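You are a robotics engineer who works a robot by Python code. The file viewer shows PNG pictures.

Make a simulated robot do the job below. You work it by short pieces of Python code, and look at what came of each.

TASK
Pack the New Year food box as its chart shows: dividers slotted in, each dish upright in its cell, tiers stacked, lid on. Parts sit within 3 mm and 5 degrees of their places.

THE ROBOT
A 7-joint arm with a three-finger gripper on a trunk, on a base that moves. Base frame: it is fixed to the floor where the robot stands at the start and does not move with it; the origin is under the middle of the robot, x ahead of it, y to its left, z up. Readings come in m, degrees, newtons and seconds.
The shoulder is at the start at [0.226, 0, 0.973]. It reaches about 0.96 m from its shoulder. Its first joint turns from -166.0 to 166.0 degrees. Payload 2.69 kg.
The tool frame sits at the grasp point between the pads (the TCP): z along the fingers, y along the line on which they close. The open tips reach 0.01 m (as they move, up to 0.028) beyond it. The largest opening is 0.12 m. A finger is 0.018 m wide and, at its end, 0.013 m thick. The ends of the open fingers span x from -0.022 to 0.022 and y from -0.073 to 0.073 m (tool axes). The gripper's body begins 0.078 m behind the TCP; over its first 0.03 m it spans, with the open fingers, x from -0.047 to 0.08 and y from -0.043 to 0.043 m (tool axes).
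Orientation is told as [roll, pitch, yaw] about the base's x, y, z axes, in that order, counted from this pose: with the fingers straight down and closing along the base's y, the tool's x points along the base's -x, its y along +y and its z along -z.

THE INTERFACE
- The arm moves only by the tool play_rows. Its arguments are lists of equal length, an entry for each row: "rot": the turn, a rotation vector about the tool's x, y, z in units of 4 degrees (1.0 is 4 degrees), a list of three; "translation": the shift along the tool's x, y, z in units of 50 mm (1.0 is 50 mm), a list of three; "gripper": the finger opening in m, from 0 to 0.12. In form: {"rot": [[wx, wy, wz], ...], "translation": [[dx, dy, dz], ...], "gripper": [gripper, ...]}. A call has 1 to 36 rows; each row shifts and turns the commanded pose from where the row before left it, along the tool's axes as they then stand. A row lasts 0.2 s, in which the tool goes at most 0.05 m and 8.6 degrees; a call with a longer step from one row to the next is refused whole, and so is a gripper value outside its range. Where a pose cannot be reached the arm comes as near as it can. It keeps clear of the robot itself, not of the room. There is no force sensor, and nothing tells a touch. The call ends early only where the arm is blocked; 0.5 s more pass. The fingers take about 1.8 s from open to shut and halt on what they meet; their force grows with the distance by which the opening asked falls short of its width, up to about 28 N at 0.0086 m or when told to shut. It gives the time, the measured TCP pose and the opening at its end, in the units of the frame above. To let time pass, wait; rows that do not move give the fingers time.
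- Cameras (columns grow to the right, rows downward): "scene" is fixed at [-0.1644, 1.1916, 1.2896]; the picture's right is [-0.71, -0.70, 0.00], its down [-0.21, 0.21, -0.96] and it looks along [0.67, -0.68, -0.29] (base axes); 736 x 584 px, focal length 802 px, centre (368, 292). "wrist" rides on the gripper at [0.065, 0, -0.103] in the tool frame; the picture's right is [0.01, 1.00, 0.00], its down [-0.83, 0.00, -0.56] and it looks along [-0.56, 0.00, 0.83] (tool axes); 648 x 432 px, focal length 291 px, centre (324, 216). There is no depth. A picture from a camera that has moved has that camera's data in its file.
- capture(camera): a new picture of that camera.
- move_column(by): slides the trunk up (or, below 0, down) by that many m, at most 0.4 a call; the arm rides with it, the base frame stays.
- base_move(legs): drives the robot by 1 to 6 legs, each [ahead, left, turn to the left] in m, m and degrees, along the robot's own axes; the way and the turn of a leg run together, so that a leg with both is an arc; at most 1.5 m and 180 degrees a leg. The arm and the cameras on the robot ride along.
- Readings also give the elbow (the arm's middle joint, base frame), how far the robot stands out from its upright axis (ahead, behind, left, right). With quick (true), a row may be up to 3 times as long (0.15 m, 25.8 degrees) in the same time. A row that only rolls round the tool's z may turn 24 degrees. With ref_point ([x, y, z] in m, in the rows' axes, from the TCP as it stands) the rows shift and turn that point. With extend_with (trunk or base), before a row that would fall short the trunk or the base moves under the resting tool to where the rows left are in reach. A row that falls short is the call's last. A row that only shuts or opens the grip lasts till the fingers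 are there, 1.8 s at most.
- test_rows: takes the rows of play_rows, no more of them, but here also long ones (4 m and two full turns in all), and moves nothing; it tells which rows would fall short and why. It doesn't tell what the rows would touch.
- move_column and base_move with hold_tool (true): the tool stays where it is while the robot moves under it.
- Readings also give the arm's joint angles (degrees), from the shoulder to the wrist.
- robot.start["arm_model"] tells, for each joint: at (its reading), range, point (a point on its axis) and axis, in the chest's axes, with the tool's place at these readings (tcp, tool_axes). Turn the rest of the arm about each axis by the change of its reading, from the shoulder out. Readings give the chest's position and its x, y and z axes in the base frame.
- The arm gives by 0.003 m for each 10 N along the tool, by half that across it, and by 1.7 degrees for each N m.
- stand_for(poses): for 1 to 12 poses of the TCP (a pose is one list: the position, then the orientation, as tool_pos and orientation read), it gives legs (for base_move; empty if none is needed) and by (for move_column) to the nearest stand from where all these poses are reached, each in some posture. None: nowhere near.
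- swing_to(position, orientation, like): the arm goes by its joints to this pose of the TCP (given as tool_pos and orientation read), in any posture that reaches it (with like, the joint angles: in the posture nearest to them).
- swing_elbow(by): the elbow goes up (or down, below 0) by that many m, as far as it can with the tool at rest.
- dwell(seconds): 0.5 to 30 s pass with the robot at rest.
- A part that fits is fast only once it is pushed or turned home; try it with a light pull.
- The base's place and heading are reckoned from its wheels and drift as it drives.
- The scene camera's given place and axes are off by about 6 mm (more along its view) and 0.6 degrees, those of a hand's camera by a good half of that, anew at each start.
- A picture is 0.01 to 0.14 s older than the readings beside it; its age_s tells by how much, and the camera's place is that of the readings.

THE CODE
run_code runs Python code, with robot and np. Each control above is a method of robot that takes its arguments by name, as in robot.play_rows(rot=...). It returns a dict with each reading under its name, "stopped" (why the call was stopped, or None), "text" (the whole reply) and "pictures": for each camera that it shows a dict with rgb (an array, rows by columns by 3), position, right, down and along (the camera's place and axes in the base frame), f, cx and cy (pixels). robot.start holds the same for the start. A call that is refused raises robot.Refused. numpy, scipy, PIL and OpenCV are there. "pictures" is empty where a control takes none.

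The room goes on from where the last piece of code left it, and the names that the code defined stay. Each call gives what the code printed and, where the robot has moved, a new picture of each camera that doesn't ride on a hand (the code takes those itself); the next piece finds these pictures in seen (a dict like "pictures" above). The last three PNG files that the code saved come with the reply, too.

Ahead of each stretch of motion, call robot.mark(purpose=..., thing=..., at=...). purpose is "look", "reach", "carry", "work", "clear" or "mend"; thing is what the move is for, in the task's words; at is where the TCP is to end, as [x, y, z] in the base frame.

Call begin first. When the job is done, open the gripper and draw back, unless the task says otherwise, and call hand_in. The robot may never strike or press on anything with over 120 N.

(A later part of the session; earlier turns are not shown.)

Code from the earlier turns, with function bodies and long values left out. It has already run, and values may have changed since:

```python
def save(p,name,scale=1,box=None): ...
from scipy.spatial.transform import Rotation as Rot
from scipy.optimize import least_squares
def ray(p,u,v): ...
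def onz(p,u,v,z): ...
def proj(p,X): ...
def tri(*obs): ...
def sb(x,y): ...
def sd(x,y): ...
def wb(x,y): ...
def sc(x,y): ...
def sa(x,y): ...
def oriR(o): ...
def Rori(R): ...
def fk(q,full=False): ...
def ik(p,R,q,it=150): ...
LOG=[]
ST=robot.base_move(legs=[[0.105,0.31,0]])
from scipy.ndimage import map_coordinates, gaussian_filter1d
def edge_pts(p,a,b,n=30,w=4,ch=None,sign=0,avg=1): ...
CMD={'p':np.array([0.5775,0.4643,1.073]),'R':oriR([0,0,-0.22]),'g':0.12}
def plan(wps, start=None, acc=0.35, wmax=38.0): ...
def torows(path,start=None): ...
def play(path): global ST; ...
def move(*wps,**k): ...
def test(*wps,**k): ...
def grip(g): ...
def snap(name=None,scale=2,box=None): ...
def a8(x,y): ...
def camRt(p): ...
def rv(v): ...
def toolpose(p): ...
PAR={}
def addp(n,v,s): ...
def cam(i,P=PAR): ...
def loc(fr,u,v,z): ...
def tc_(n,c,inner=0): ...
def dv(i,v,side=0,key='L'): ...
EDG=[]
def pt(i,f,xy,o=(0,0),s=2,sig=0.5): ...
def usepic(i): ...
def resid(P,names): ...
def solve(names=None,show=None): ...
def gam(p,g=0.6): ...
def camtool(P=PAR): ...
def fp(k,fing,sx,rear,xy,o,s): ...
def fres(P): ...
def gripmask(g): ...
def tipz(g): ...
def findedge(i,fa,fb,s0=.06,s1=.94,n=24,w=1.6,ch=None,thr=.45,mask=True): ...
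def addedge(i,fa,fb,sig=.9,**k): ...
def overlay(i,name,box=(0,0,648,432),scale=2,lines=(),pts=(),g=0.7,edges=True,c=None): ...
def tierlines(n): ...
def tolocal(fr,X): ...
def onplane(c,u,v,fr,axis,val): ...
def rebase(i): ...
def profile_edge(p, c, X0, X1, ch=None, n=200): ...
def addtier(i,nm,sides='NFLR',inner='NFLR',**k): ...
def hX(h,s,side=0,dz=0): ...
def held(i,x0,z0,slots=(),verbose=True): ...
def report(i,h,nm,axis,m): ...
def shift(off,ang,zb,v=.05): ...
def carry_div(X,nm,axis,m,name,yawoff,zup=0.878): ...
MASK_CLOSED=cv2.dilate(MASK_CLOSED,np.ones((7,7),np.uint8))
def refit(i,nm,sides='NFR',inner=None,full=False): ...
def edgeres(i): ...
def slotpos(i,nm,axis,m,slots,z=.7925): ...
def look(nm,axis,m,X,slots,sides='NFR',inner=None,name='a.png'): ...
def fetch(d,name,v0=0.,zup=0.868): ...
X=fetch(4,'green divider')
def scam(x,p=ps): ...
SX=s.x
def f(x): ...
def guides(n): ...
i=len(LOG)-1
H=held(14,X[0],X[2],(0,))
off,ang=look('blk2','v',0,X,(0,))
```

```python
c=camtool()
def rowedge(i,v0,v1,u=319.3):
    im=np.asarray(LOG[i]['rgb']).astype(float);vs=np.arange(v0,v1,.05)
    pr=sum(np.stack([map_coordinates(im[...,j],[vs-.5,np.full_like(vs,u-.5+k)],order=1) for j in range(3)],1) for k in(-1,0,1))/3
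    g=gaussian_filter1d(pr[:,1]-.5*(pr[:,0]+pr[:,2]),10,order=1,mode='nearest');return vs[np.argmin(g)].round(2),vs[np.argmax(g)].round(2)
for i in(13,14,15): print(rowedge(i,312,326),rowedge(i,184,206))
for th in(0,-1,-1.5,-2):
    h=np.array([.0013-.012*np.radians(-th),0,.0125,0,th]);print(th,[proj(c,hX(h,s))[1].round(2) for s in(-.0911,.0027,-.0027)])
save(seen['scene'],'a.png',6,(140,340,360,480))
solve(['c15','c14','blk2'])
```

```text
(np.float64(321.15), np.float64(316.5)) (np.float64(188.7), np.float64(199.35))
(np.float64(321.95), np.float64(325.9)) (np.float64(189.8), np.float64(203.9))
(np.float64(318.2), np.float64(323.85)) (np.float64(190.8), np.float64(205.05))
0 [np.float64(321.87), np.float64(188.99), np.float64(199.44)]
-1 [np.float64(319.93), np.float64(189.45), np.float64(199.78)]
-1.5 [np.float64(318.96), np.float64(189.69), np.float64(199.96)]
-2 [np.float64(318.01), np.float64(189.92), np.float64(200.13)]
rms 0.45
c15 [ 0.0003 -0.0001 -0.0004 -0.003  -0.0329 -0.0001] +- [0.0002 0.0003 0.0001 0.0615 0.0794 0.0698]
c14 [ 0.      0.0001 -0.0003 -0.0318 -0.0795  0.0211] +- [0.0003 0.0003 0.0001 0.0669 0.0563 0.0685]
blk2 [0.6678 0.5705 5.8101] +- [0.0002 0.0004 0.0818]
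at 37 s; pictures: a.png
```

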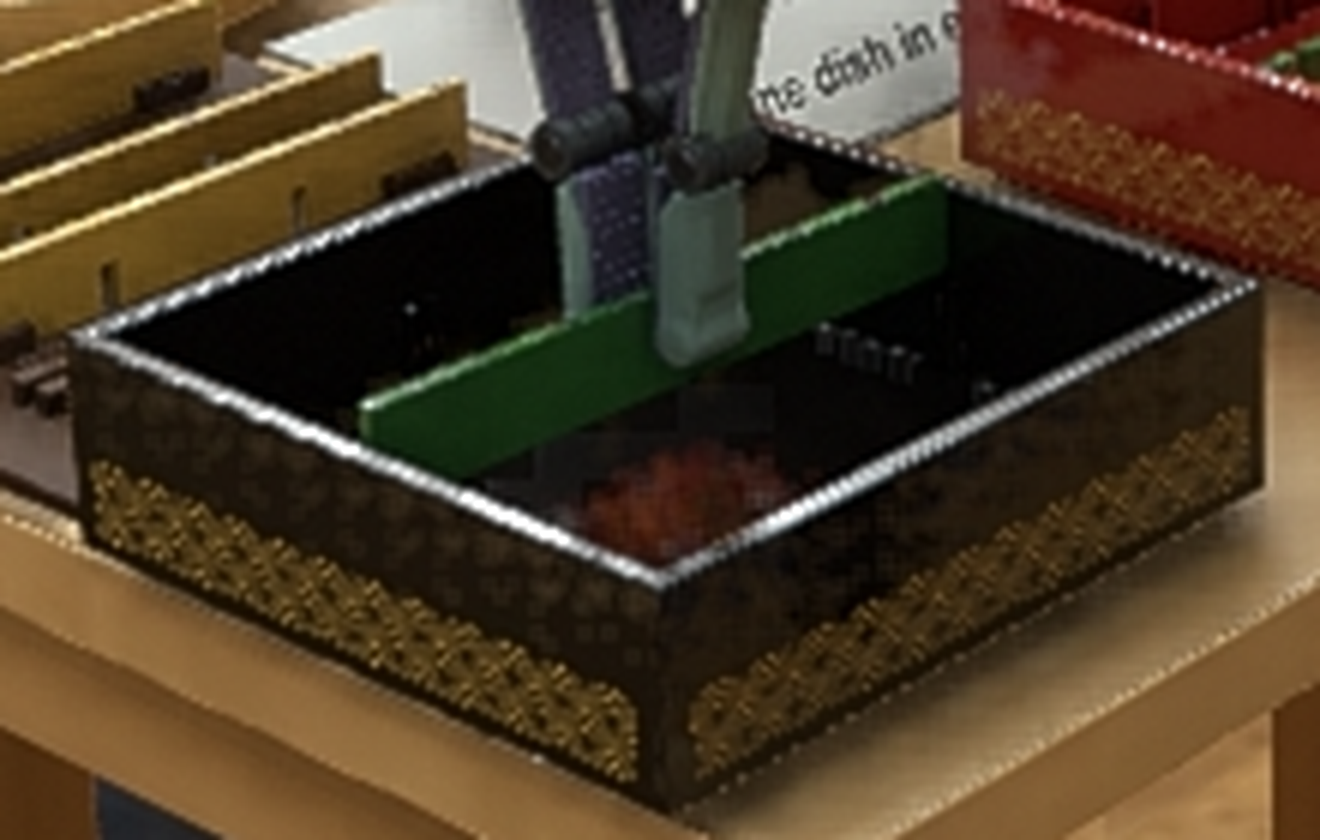

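```python
def divframe(i,h):
    c=cam(i);Rh=rv([0,0,h[3]])@rv([0,-h[4],0]);return c['t']+c['R']@(h[:3]+Rh@[0,0,.012]),c['R']@Rh
def align(i,h,nm,u,v,zb,yawoff,gain=1.,vel=.03,dyaw=0.,first=.002):
    pc,Rd=divframe(i,h);fr=PAR[nm];tg=loc(fr,u,v,zb+.012);Rt=oriR([0,0,fr[2]+yawoff+dyaw])
    w=Rot.from_matrix(Rt@Rd.T).as_rotvec();dp=tg-pc
    print('now in tier',(tolocal(fr,pc)*1000).round(2),'move mm',(dp*1000).round(2),'turn',np.degrees(w).round(2))
    dR=Rot.from_rotvec(w*gain).as_matrix();t=cam(i)['t']
    d=dp*[gain,gain,1]+(dR-np.eye(3))@(t-pc)
    p=CMD['p']+d;p1=np.array([p[0],p[1],max(CMD['p'][2]-first,p[2]+.001)])
    return move(dict(p=p1,R=dR@CMD['R'],v=vel*.7,r=.001),dict(p=p,v=vel))
def held(i,x0,z0,slots=(),verbose=True,pitch=0.,ps_=.2):
    p=LOG[i];c=camtool();im=np.asarray(p['rgb']).astype(float);h0=np.array([x0,0,z0,0,pitch])
    obs=[]
    for s in list(np.linspace(.064,.037,10))+list(np.linspace(-.042,-.084,10)):
        u=proj(c,hX(h0,s-x0));wd=(proj(c,hX(h0,s-x0,1))-u)[0];xs=np.arange(u[0]-wd-4,u[0]+wd+4,.1)
        if u[1]<3 or s-x0<-.088 or s-x0>.088: continue
        pr=sum(np.stack([map_coordinates(im[...,j],[np.full_like(xs,u[1]-.5+k),xs-.5],order=1) for j in range(3)],1) for k in(-1,0,1))/3
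        m=np.linalg.norm(gaussian_filter1d(pr,5,axis=0,order=1,mode='nearest'),axis=1);best=None
        for w in range(int(20*wd)-8,int(20*wd)+9):
            sm=np.sqrt(m[:-w]*m[w:]);j=np.argmax(sm)
            if best is None or sm[j]>best[0]: best=(sm[j],(xs[j]+xs[j+w])/2,w/10)
        obs.append((u[1],best[1],best[2]/2/wd))
    obs=np.array(obs);ends=[]
    for s,wn in [(-PAR['L'][0],.007)]+[(m+e,.002) for m in slots for e in(-.0027,.0027)]:
        f,U,g=profile_edge(p,c,hX(h0,s-wn),hX(h0,s+wn));m=g[:,1]-.3*g[:,2] if wn>.005 else np.linalg.norm(g,axis=1);j=np.argmax(m[10:-10])+10;ends.append((s,U[j,1]))
    def r(h):
        A,B=proj(c,hX(h,.06)),proj(c,hX(h,-.09))
        return np.r_[(A[0]+(B[0]-A[0])*(obs[:,0]-A[1])/(B[1]-A[1])-obs[:,1])/.3,[(proj(c,hX(h,s))[1]-v)/(.4 if k==0 else .7) for k,(s,v) in enumerate(ends)],(h-h0)/[.0006,.002,.0003,2,ps_]]
    s=least_squares(r,h0,loss='soft_l1',x_scale=[.001,.001,.001,1,1])
    if verbose: print('held x,y,z mm',(s.x[:3]*1000).round(2),'yaw,pitch',s.x[3:].round(2),'end row',round(ends[0][1],2),'res',s.fun[len(obs):].round(1),'rms side',s.fun[:len(obs)].std().round(2))
    return s.x
H=held(15,.0006,.0125,(0,),pitch=-2,ps_=1)
align(15,H,'blk2',0,-.0004,0.789,-90,gain=.9,vel=.025,first=.001)
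snap();i=len(LOG)-1;refit(i,'blk2');edgeres(i);H=held(i,H[0],H[2],(0,),pitch=H[4],ps_=1);report(i,H,'blk2','v',0)
overlay(i,'a.png',lines=tierlines('blk2')+guides('blk2'),g=.5)
```

```text
held x,y,z mm [ 0.68 -0.07 12.51] yaw,pitch [ 0.01 -2.09] end row 317.89 res [ 0.  -0.2  0.3  0.1 -0.   0.   0.  -0.1] rms side 0.72
now in tier [  0.53   0.03 812.01] move mm [ -0.48  -0.48 -11.01] turn [-1.96  0.03 -0.33]
t 38.6 rows 4 pos [0.6679, 0.57, 0.8248] [0.0, -1.9, -84.2] open 0.0038 | err mm [ 0.2 -0.6 -0.8] deg [-0.12 -0.23 -0.08] | q [20.9, 107.3, -86.9, 116.2, -73.1, 87.0, -1.0] chest z 0.9704
pic 16
rms 0.46
rms 0.45
c16 [ 0.0007 -0.0005  0.0003  0.0323 -0.0281  0.0126] +- [0.0001 0.0003 0.0001 0.059  0.0801 0.0557]
32 -0.28 | 10 1.69 | 32 0.4 | 29 -0.49 | 13 0.33 | 9 -0.97 | 
held x,y,z mm [ 0.68 -0.01 12.5 ] yaw,pitch [ 0.06 -1.56] end row 319.08 res [-0.1 -0.3  0.4  0.  -0.  -0.1  0.   0.5] rms side 0.67
bottom corners in tier mm [[0.4, 89.48, 787.71], [0.28, -92.58, 788.52]]
offset u,v mm [ 0.34 -1.55] yaw -0.04 z bottom 0.7881 tilt mm -0.81
at 39 s; pictures: scene, a.png
```

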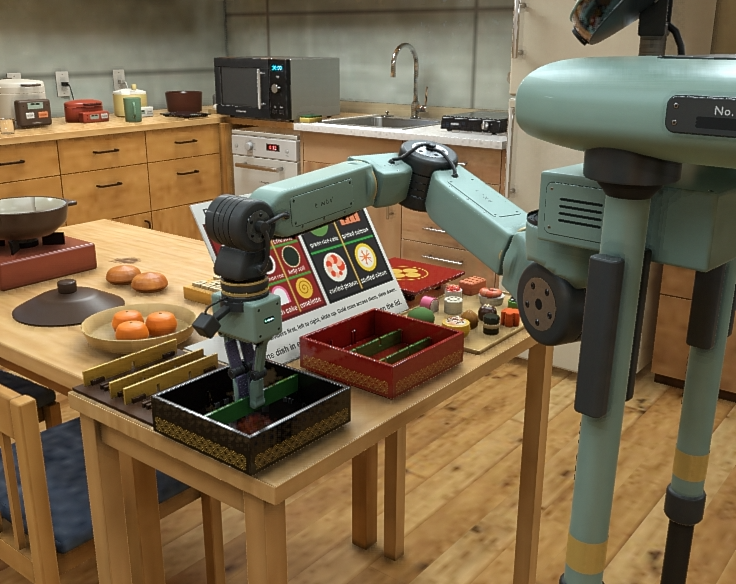

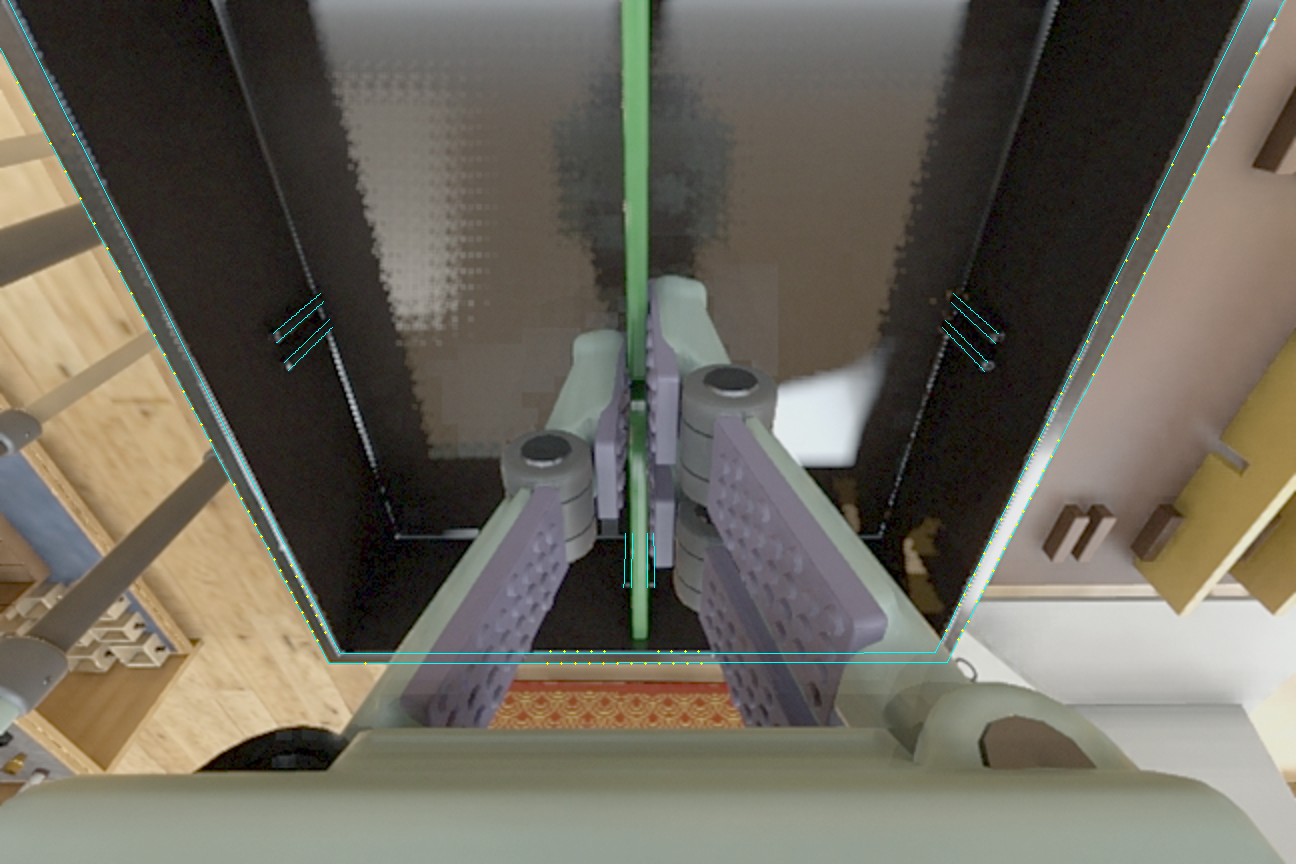

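```python
align(16,H,'blk2',0,-.0008,0.769,-90,gain=.8,vel=.035)
snap();i=len(LOG)-1;refit(i,'blk2','NF');edgeres(i);H=held(i,H[0],H[2],(0,),pitch=H[4],ps_=1);report(i,H,'blk2','v',0)
overlay(i,'a.png',lines=tierlines('blk2')+guides('blk2'),g=.5)
```

```text
now in tier [  0.35  -0.84 800.1 ] move mm [ -0.35   0.01 -19.1 ] turn [0.26 0.   0.04]
t 39.6 rows 4 pos [0.6676, 0.5691, 0.8067] [0.0, -1.8, -84.1] open 0.0038 | err mm [ 0.2 -1.4  0.2] deg [-0.23 -0.22 -0.01] | q [20.7, 106.1, -88.9, 116.9, -75.1, 85.5, -0.5] chest z 0.9704
pic 17
rms 0.46
rms 0.46
c17 [-0.0001 -0.     -0.0007 -0.0496 -0.0487 -0.0148] +- [0.0001 0.0004 0.0001 0.0664 0.0839 0.0637]
26 0.34 | 18 -0.57 | 23 0.56 | 22 -0.61 | 
held x,y,z mm [ 0.7  -0.04 12.49] yaw,pitch [ 0.04 -1.54] end row 319.08 res [ 0.  -0.3  0.3  0.  -0.  -0.   0.   0. ] rms side 0.64
bottom corners in tier mm [[0.12, 89.75, 769.2], [0.11, -92.31, 770.07]]
offset u,v mm [ 0.12 -1.28] yaw -0.0 z bottom 0.7696 tilt mm -0.86
at 40 s; pictures: scene, a.png
```

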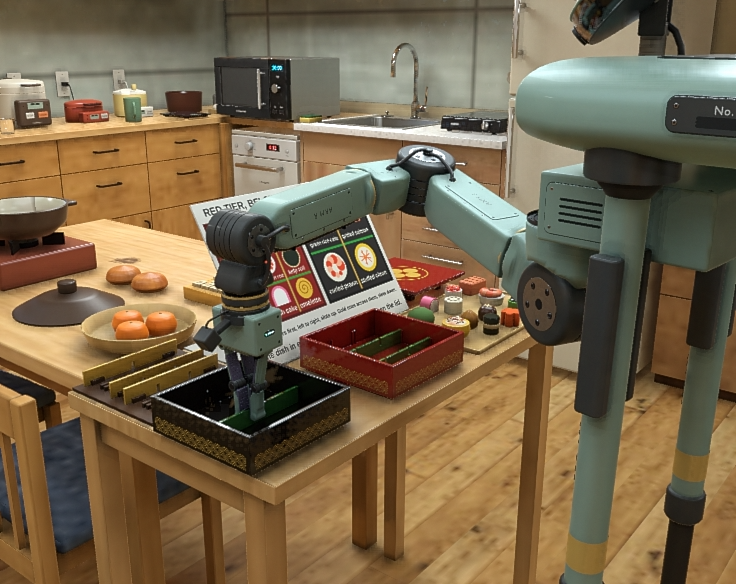

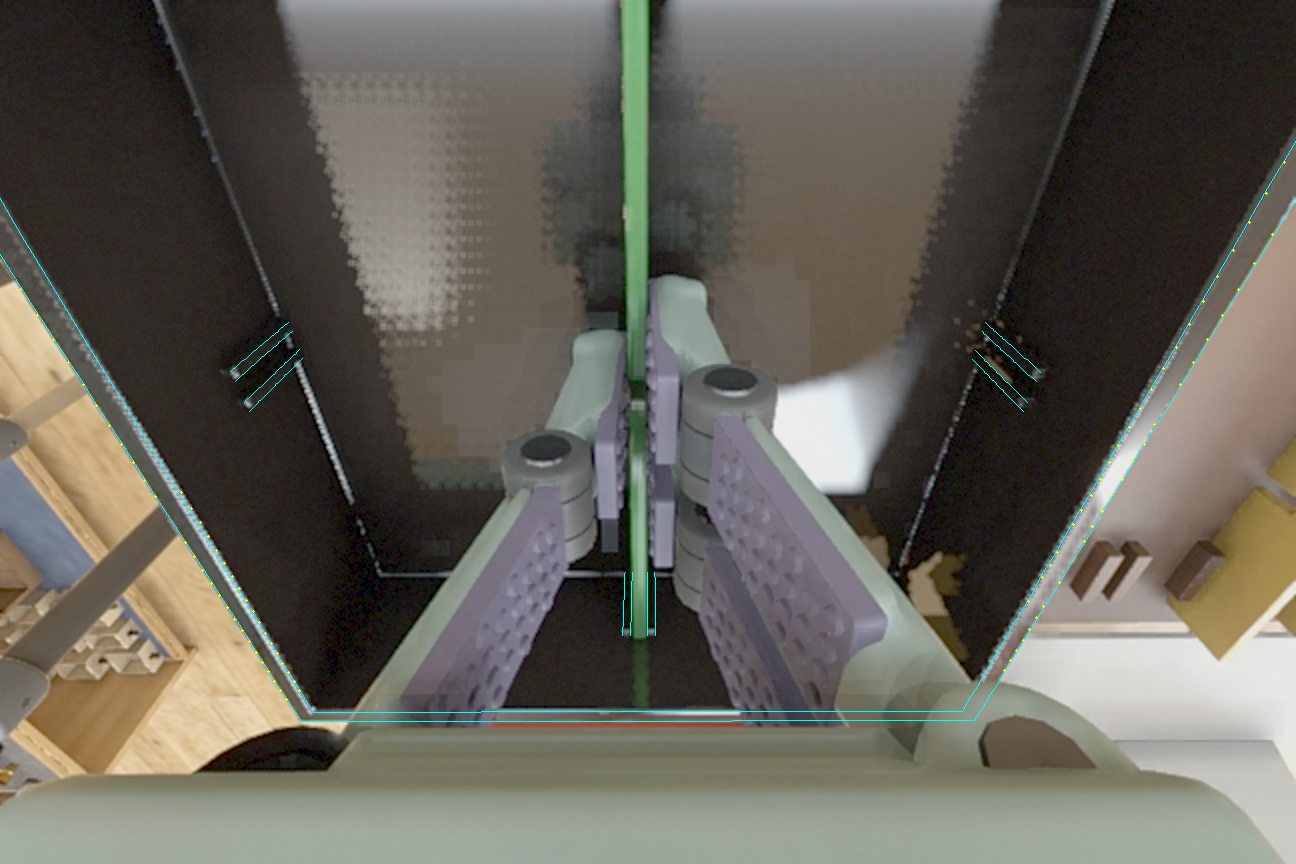

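```python
cs=scam(SX);chf=np.array([0.8097,0.4459,6.0])
CTL=onplane(cs,190,205,chf,1,0.);print(CTL,loc(chf,*CTL));CTR=onplane(cs,180+683/4,165+35/4,chf,0,CTL[0]);print(CTR,loc(chf,*CTR))
print(ST['elbow'])
def armpts(p,R,q):
    c=np.array(ST['chest position']);q,e,m=ik(np.array(p)-c,R,q,40);return fk(q,True)[2]+c,q,e
g=loc(PAR['rack'],.175,-.031,.8035);pts,q,e=armpts(g,oriR([0,0,-83.7]),[4.1,99.9,-96.6,56.9,-78.3,89.9,-44.2]);print(pts[3],pts[5],q,e)
C=loc(chf,*CTL);print(min(np.linalg.norm(pts[3]+(pts[5]-pts[3])*f-C) for f in np.linspace(0,1,30)))
```

```text
[ 0.1511 -0.      1.0248] [0.96   0.4617 1.0248]
[ 0.1511 -0.4182  1.025 ] [1.0037 0.0458 1.025 ]
[0.6658, 0.2164, 1.0721]
[0.6884 0.3338 1.021 ] [0.9765 0.5517 1.0389] [  1.2769  98.716  -96.4332  44.2065 -79.3319  91.7947 -53.7042] 2.204951926121698e-16
0.06299437857564605
at 40 s; pictures: none, as the robot has not moved
```

```python
c=cam(17);b=PAR['blk2']
for u in [(232,373),(248,404),(1040,375),(1026,403)]: print(onplane(c,u[0]/2,u[1]/2,b,2,.7945)*1000)
print(slotpos(17,'blk2','v',0,(0,),z=.7936))
save(gam(LOG[17],.45),'a.png',12,(105,170,155,215));save(gam(LOG[17],.45),'b.png',12,(485,170,535,215));save(gam(LOG[17],.6),'c.png',16,(300,175,340,215))
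g=loc(PAR['rack'],.175,.029,.8035);pts,q,e=armpts(g,oriR([0,0,-83.7]),[4.1,99.9,-96.6,56.9,-78.3,89.9,-44.2]);print(pts[3],pts[5],q,e)
print(min(np.linalg.norm(pts[3]+(pts[5]-pts[3])*f-C) for f in np.linspace(0,1,30)))
p0=CMD['p'];test(dict(p=[p0[0],p0[1],.868]),dict(p=[g[0],g[1],.868],o=[0,0,-83.7]),dict(p=g))
```

```text
[-89.0236   4.5232 794.5   ]
[-88.6875  -3.5511 794.5   ]
[ 89.2795   4.1898 794.5   ]
[ 88.9498  -3.1492 794.5   ]
[[-3.3799  2.2824]]
[0.6782 0.399  1.0148] [0.97   0.6113 1.0389] [ -9.3055  97.7688 -96.9365  32.4799 -79.9947  92.8477 -54.7473] 3.6275727556465894e-16
0.11540479787988997
14 every row is in reach
at 40 s; pictures: scene, a.png, b.png, c.png
```

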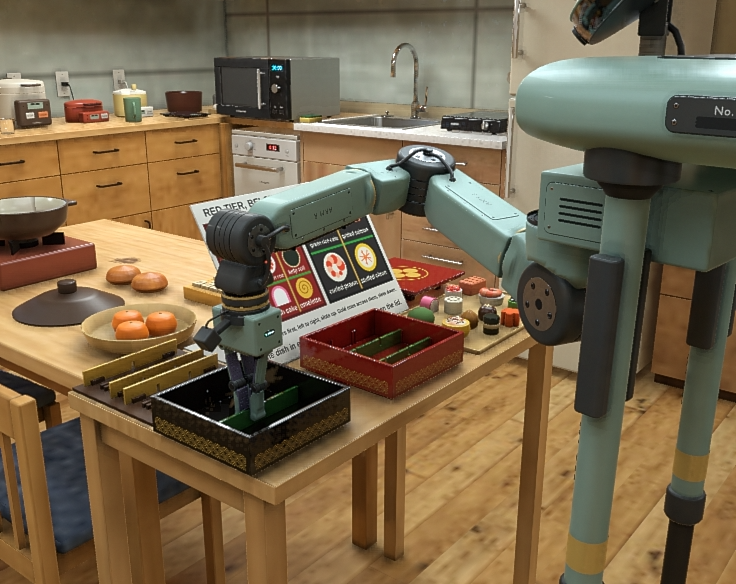

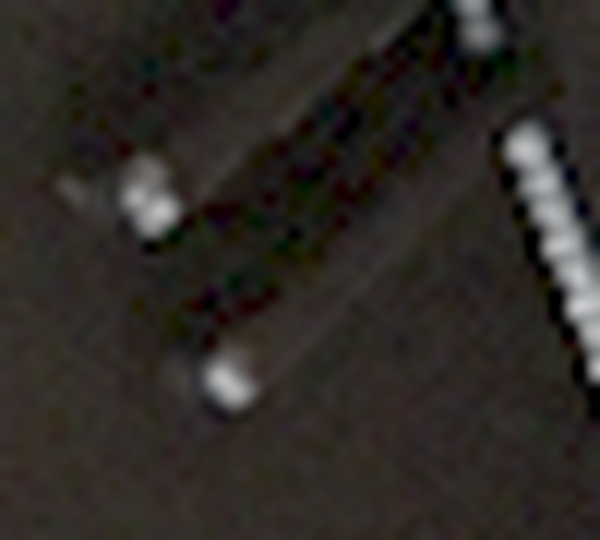

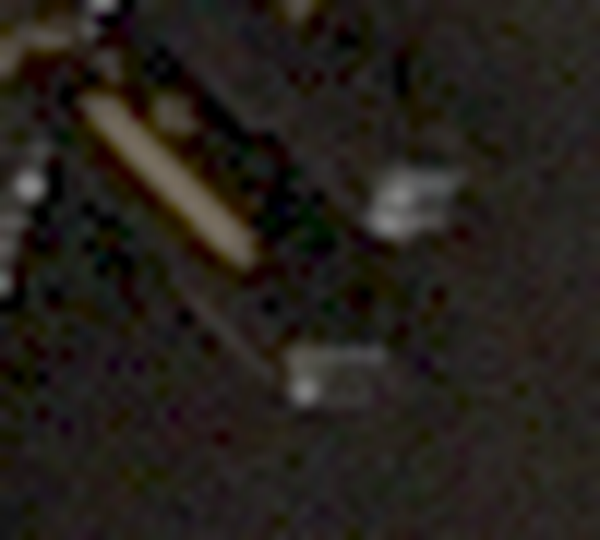

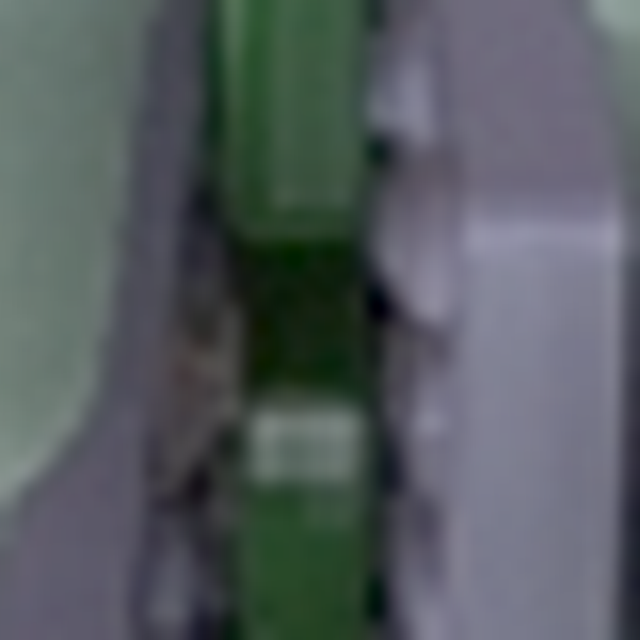

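```python
def blob(i,u,v,r=3):
    im=np.asarray(LOG[i]['rgb']).astype(float)[...,1];u0,v0=int(u),int(v);w=im[v0-r:v0+r+1,u0-r:u0+r+1];w=np.maximum(w-(np.median(w)+w.max())/2,0)
    yy,xx=np.mgrid[-r:r+1,-r:r+1];return u0+.5+(w*xx).sum()/w.sum(),v0+.5+(w*yy).sum()/w.sum()
rd=PAR['red']
for sgn in(1,-1):
  for vv in(.0314+.004,.0314-.004,-.0314+.004,-.0314-.004):
    ob=[]
    for i in(5,6,7,9,10,11,12):
        u=proj(cam(i),loc(rd,sgn*.089,vv,.7942))
        if 4<u[0]<643: ob.append((cam(i),*blob(i,*u)))
    Xg,e=tri(*ob);print(sgn,vv,tolocal(rd,Xg)*1000,max(e))
for i in(9,10,11,12):
    c=cam(i);print(i,slotpos(i,'red','v',.0316,(.0314,),z=.7936))
```

```text
1 0.0354 [ 89.2429  34.7204 794.2255] 0.0009
1 0.027399999999999997 [ 89.5063  26.7004 793.4131] 0.0008
1 -0.027399999999999997 [ 89.9023 -27.8048 793.3063] 0.0008
1 -0.0354 [ 89.6641 -35.4086 793.6257] 0.0009
-1 0.0354 [-89.4424  34.3228 793.021 ] 0.0009
-1 0.027399999999999997 [-89.6343  26.6701 792.8035] 0.0009
-1 -0.027399999999999997 [-90.016  -28.7335 792.0839] 0.0006
-1 -0.0354 [-90.0478 -36.6276 792.0365] 0.0006
9 [[28.4704 33.8231]]
10 [[28.4704 33.5417]]
11 [[28.5829 33.6824]]
12 [[28.9206 33.9357]]
at 40 s; pictures: none, as the robot has not moved
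```

```python
X=fetch(5,'gold divider',v0=.030)
```

```text
t 40.1 rows 1 pos [0.668, 0.5708, 0.8074] [0.0, -1.8, -84.1] open 0.0181 | err mm [0.6 0.3 0.9] deg [-0.23 -0.22 -0.01] | q [20.6, 106.0, -89.0, 116.7, -75.1, 85.5, -0.6] chest z 0.9704
t 43.4 rows 15 pos [0.9703, 0.6113, 0.8047] [0.2, 0.2, -83.9] open 0.0181 | err mm [ 0.5 -1.   1.2] deg [ 0.22 -0.18 -0.15] | q [-8.9, 97.5, -95.8, 33.5, -81.1, 92.9, -54.1] chest z 0.9704
pic 18
rms 0.45
rms 0.45
c18 [-0.0002 -0.      0.0001 -0.012   0.0092  0.06  ] +- [0.0001 0.0004 0.0002 0.0712 0.0739 0.0593]
divider in tool mm [-29.3482   0.1033  14.7138]
at 43 s; pictures: scene, a.png
```

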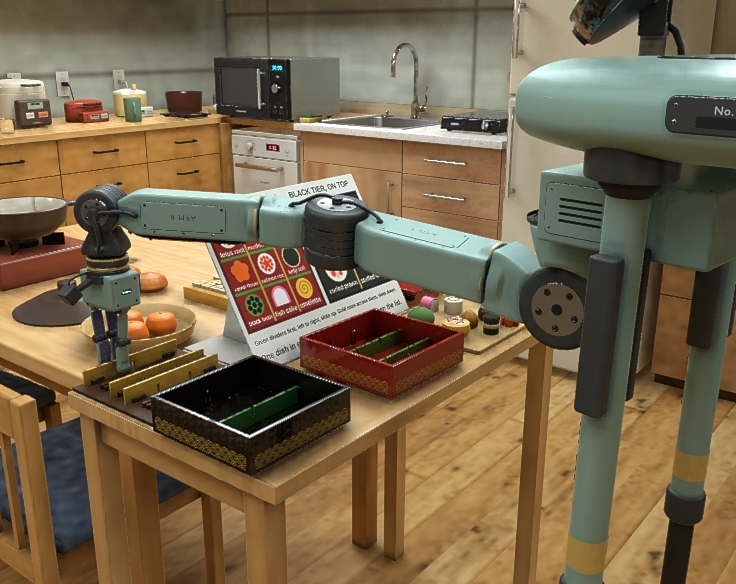

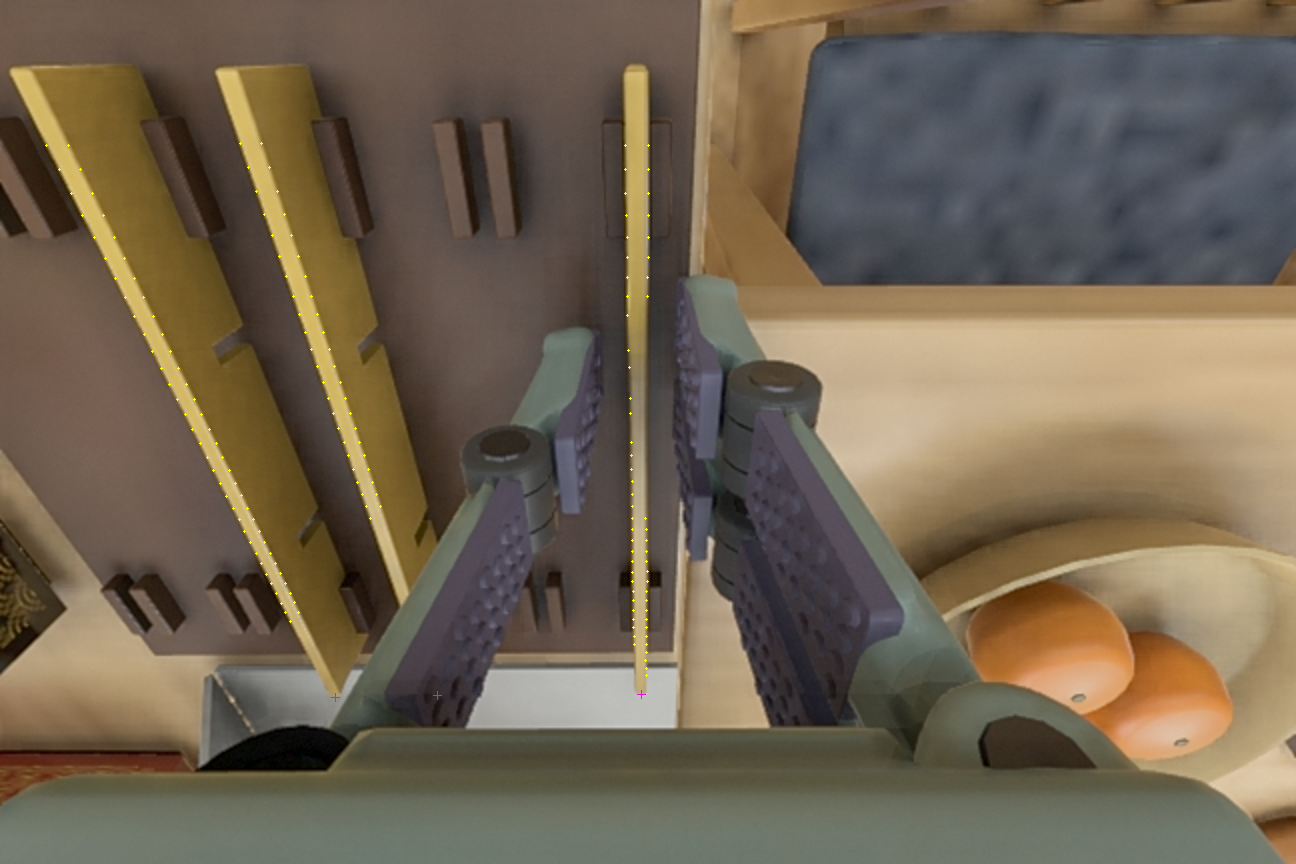

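```python
def held(i,x0,z0,slots=(),verbose=True,pitch=0.,ps_=.2):
    p=LOG[i];c=camtool();im=np.asarray(p['rgb']).astype(float);h0=np.array([x0,0,z0,0,pitch]);L=PAR['L'][0]
    obs=[]
    for s in list(np.linspace(.064,.037,10))+list(np.linspace(-.042,x0-.085,12)):
        u=proj(c,hX(h0,s-x0));wd=(proj(c,hX(h0,s-x0,1))-u)[0];xs=np.arange(u[0]-wd-4,u[0]+wd+4,.1)
        if u[1]<3 or s-x0<-.088 or s-x0>.088: continue
        pr=sum(np.stack([map_coordinates(im[...,j],[np.full_like(xs,u[1]-.5+k),xs-.5],order=1) for j in range(3)],1) for k in(-1,0,1))/3
        m=np.linalg.norm(gaussian_filter1d(pr,5,axis=0,order=1,mode='nearest'),axis=1);best=None
        for w in range(int(20*wd)-8,int(20*wd)+9):
            sm=np.sqrt(m[:-w]*m[w:]);j=np.argmax(sm)
            if best is None or sm[j]>best[0]: best=(sm[j],(xs[j]+xs[j+w])/2,w/10)
        obs.append((u[1],best[1],best[2]/2/wd))
    obs=np.array(obs);ends=[]
    for s,wn in [(-L,.007)]+([(L,.003)] if x0+L<.066 else [])+[(m+e,.002) for m in slots for e in(-.0027,.0027)]:
        f,U,g=profile_edge(p,c,hX(h0,s-wn),hX(h0,s+wn));m=np.sign(-s)*(g[:,1]-.7*g[:,2]) if wn>.0025 else np.linalg.norm(g,axis=1);j=np.argmax(m[10:-10])+10;ends.append((s,U[j,1]))
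    def r(h):
        A,B=proj(c,hX(h,.06)),proj(c,hX(h,-.09))
        return np.r_[(A[0]+(B[0]-A[0])*(obs[:,0]-A[1])/(B[1]-A[1])-obs[:,1])/.3,[(proj(c,hX(h,s))[1]-v)/.5 for k,(s,v) in enumerate(ends)],(h-h0)/[.0006,.002,.0003,2,ps_]]
    s=least_squares(r,h0,loss='soft_l1',x_scale=[.001,.001,.001,1,1])
    if verbose: print('held x,y,z mm',(s.x[:3]*1000).round(2),'yaw,pitch',s.x[3:].round(2),'end rows',[round(float(e[1]),2) for e in ends[:2]],'res',s.fun[len(obs):].round(1),'rms side',s.fun[:len(obs)].std().round(2))
    return s.x
H=held(18,X[0],X[2]);X=H[:3].copy()
carry_div(X,'blk2','u',-.0003,'gold divider',0)
snap('b.png');i=len(LOG)-1;refit(i,'blk2','FLR');edgeres(i);H=held(i,H[0],H[2]);report(i,H,'blk2','u',0)
overlay(i,'a.png',lines=tierlines('blk2')+guides('blk2'),g=.5)
```

```text
held x,y,z mm [-27.89   0.1   14.71] yaw,pitch [0.06 0.  ] end rows [345.98, 32.62] res [-0.   0.2  2.4  0.   0.   0.   0. ] rms side 0.37
t 44.4 rows 1 pos [0.9703, 0.6112, 0.8048] [0.2, 0.2, -83.9] open 0.004 | err mm [ 0.5 -1.1  1.3] deg [ 0.22 -0.18 -0.15] | q [-8.9, 97.5, -95.8, 33.5, -81.1, 92.9, -54.1] chest z 0.9704
t 48.4 rows 18 pos [0.6415, 0.5678, 0.8615] [0.0, -0.1, 6.0] open 0.004 | err mm [ 1.4  0.4 -0.7] deg [ 0.01 -0.1   0.19] | q [21.4, 102.3, -77.2, 119.5, -73.1, 94.8, -85.9] chest z 0.9704
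pic 19
rms 0.45
rms 0.45
c19 [ 0.0004  0.0002 -0.0007 -0.0181 -0.034   0.0063] +- [0.0003 0.0002 0.0001 0.0766 0.0665 0.0575]
9 0.04 | 6 0.53 | 38 -0.56 | 30 0.61 | 26 -0.4 | 25 0.57 | 
held x,y,z mm [-27.73  -0.16  14.49] yaw,pitch [0.03 0.17] end rows [347.08, 32.05] res [-1.1  0.3  0.3 -0.1 -0.7  0.   0.9] rms side 0.2
bottom corners in tier mm [[-89.48, -0.15, 821.32], [92.52, 0.13, 822.3]]
offset u,v mm [ 1.52 -0.01] yaw 0.09 z bottom 0.8218 tilt mm -0.99
at 48 s; pictures: scene, b.png, a.png
```

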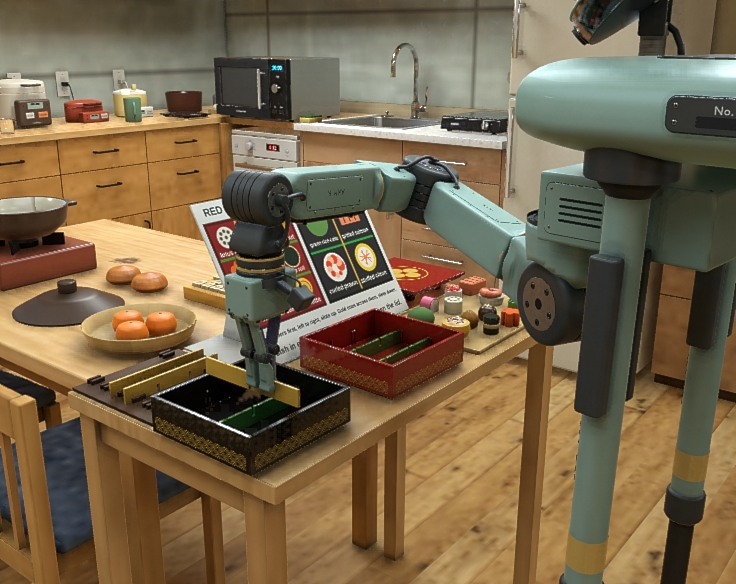

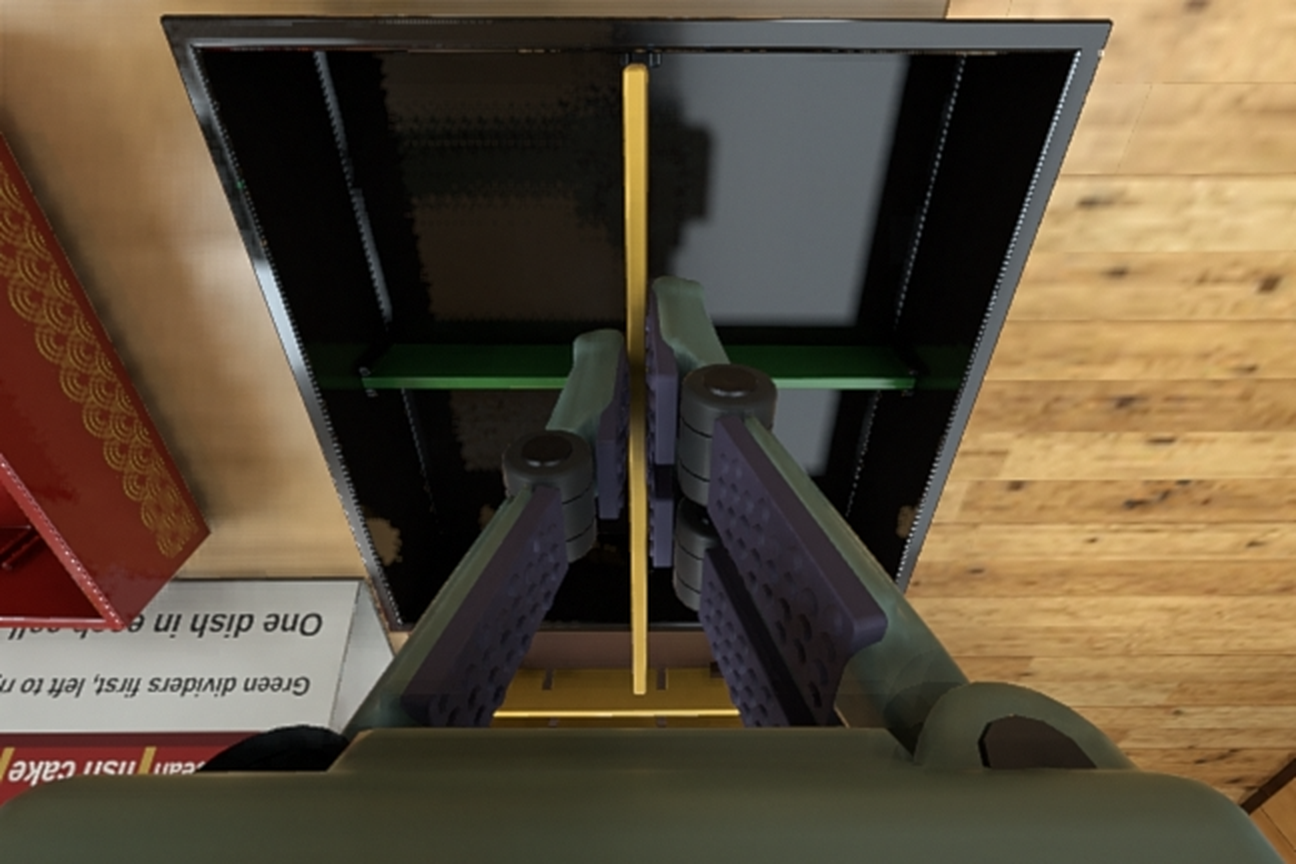

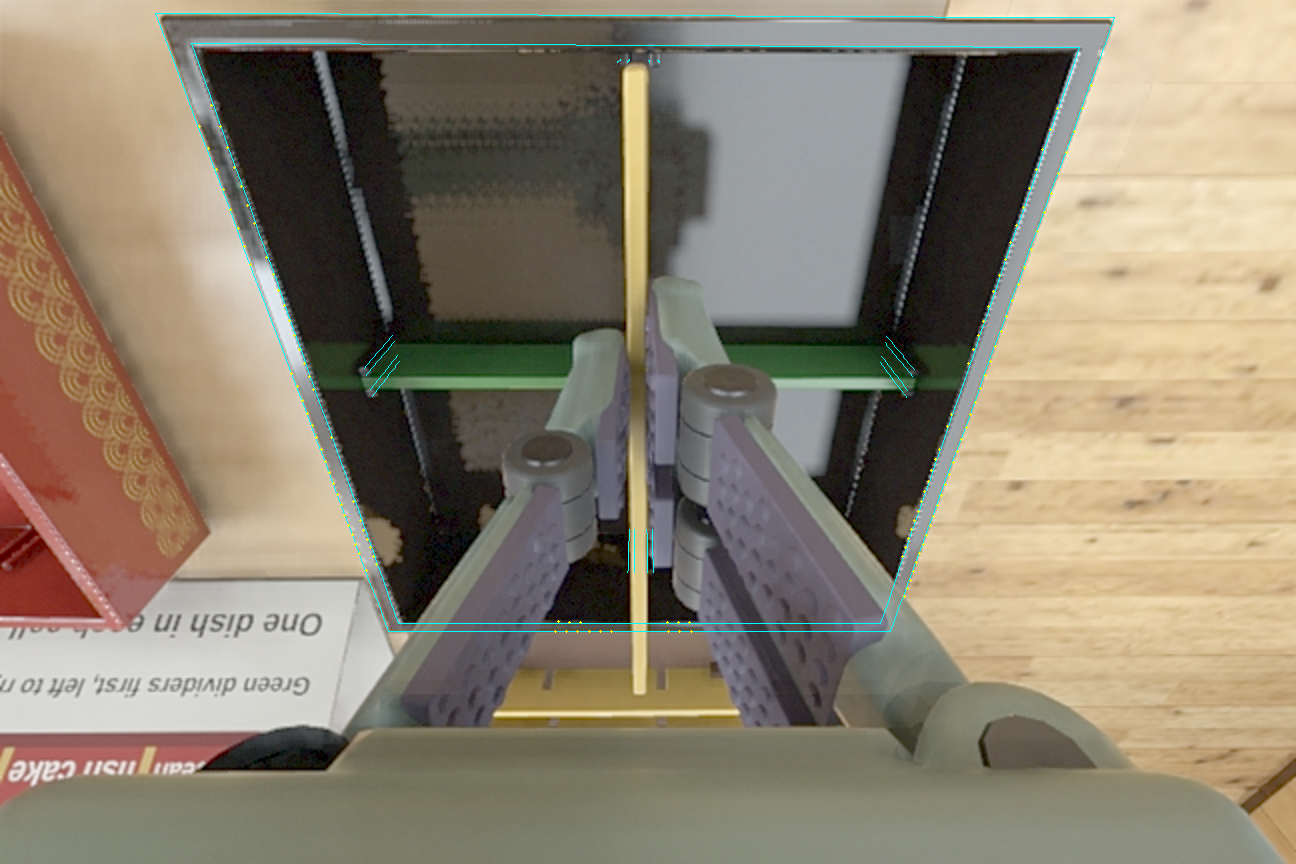

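```python
refit(19,'blk2','NFLR');edgeres(19)
solve(show=['mt','mr','blk2','red','W','wall','ztop','c19','L']);edgeres(19)
H=held(19,H[0],H[2]);report(19,H,'blk2','u',0)
def greenpos(i,nm,m,rng=((-.085,-.03),(.05,.085))):
    c=cam(i);o=[]
    for a,b in rng:
      for sd_ in(-1,1):
        E=findedge(i,lambda P:loc(P[nm],m+sd_*.002,a,.7936),lambda P:loc(P[nm],m+sd_*.002,b,.7936),w=2,ch=None)
        if E is not None: o.append(round(float(np.mean([onplane(c,*e,PAR[nm],2,.7936)[0] for e in E]))*1000,2))
    return o
print(greenpos(19,'blk2',0))
overlay(19,'a.png',box=(290,0,350,50),scale=18,lines=tierlines('blk2'),g=.45,pts=[loc(PAR['blk2'],-.0888,e,.7935) for e in(-.0027,.0027,-.0052,.0052)])
overlay(19,'b.png',box=(170,160,470,210),scale=4,g=.45,pts=[loc(PAR['blk2'],e,s*.0911,.7935) for e in(-.002,.002) for s in(-1,1)])
```

```text
rms 0.45
rms 0.45
c19 [ 0.0002  0.0002 -0.0007 -0.0198 -0.0446 -0.001 ] +- [0.0001 0.0002 0.0001 0.0766 0.0647 0.0386]
34 -0.16 | 29 0.17 | 9 0.15 | 6 0.65 | 38 -0.57 | 28 0.63 | 26 -0.36 | 23 0.63 | 
rms 0.45
mt [ 0.0015  0.0016 -0.0001] +- [0.0002 0.0002 0.0005]
mr [0.2811 0.1424 0.2784] +- [0.0335 0.0509 0.0449]
red [0.6935 0.2783 4.4844] +- [0.0002 0.0003 0.0617]
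W [0.0973] +- [0.0001]
wall [0.0052] +- [0.]
ztop [0.8176] +- [0.0006]
L [0.0911] +- [0.0002]
blk2 [0.6677 0.5707 5.8635] +- [0.0002 0.0003 0.0721]
c19 [ 0.0001  0.0002 -0.0005 -0.0181 -0.0517 -0.0045] +- [0.0003 0.0003 0.0002 0.0784 0.0677 0.0544]
34 -0.32 | 29 0.35 | 9 0.21 | 6 0.61 | 38 -0.49 | 28 0.52 | 26 -0.44 | 23 0.75 | 
held x,y,z mm [-27.79  -0.13  14.34] yaw,pitch [-0.02  0.11] end rows [347.09, 32.04] res [-0.7  0.1 -0.1 -0.1 -0.5 -0.   0.5] rms side 0.2
bottom corners in tier mm [[-89.71, -0.23, 821.76], [92.41, -0.0, 822.59]]
offset u,v mm [ 1.35 -0.12] yaw 0.07 z bottom 0.8222 tilt mm -0.84
[-1.26, 2.65, -1.21, 2.51]
at 48 s; pictures: a.png, b.png
```

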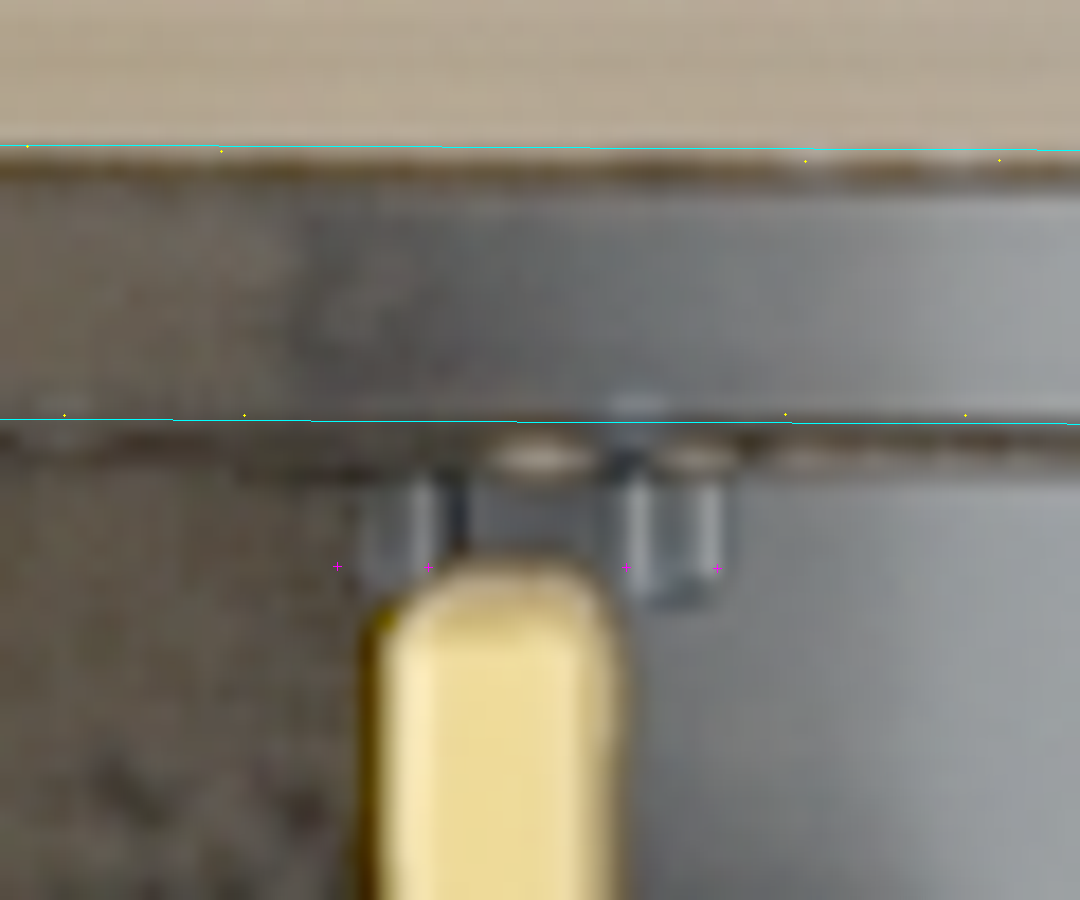

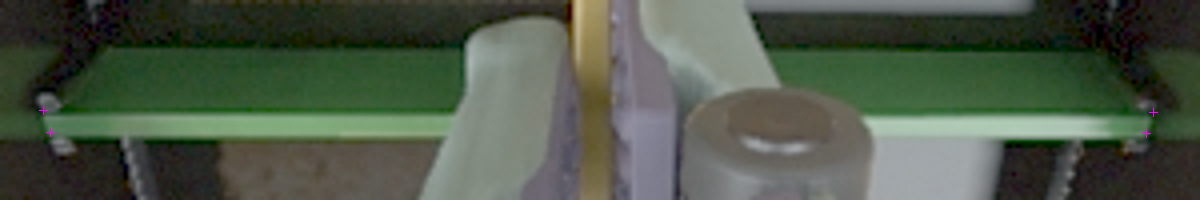

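```python
align(19,H,'blk2',.0006,0.,0.7975,0,gain=.9,vel=.03,first=.002)
snap();i=len(LOG)-1;refit(i,'blk2','NFLR');edgeres(i);H=held(i,H[0],H[2],pitch=H[4],ps_=.6);report(i,H,'blk2','u',0)
print(greenpos(i,'blk2',0))
overlay(i,'a.png',lines=tierlines('blk2')+guides('blk2'),g=.5)
overlay(i,'b.png',box=(290,0,350,50),scale=18,lines=tierlines('blk2'),g=.45,pts=[loc(PAR['blk2'],-.0888,e,.7935) for e in(-.0027,.0027,-.0052,.0052)])
```

```text
now in tier [  1.34  -0.11 834.18] move mm [ -0.75   0.03 -24.68] turn [ 0.02  0.27 -0.07]
t 49.9 rows 5 pos [0.6388, 0.5672, 0.8385] [0.1, -0.7, 5.9] open 0.004 | err mm [-0.7 -0.2  0.8] deg [ 0.15 -0.93  0.15] | q [21.7, 101.0, -79.6, 121.3, -75.9, 93.0, -85.3] chest z 0.9705
pic 20
rms 0.45
rms 0.45
c20 [-0.0003  0.0001  0.0002 -0.0395 -0.0298  0.0035] +- [0.     0.0001 0.0001 0.0801 0.0524 0.0362]
36 -0.1 | 23 0.08 | 15 -0.03 | 12 0.49 | 36 -0.54 | 26 0.69 | 24 -0.81 | 32 0.69 | 
held x,y,z mm [-27.47  -0.17  14.44] yaw,pitch [ 0.06 -1.41] end rows [342.94, 31.1] res [ 0.4  0.   0.5 -0.1  0.3  0.  -2.5] rms side 0.22
bottom corners in tier mm [[-91.42, -0.89, 801.98], [90.74, -0.72, 799.91]]
offset u,v mm [-0.34 -0.8 ] yaw 0.05 z bottom 0.8009 tilt mm 2.07
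[-1.11, 2.73, -1.16, 2.54]
at 50 s; pictures: scene, a.png, b.png
```

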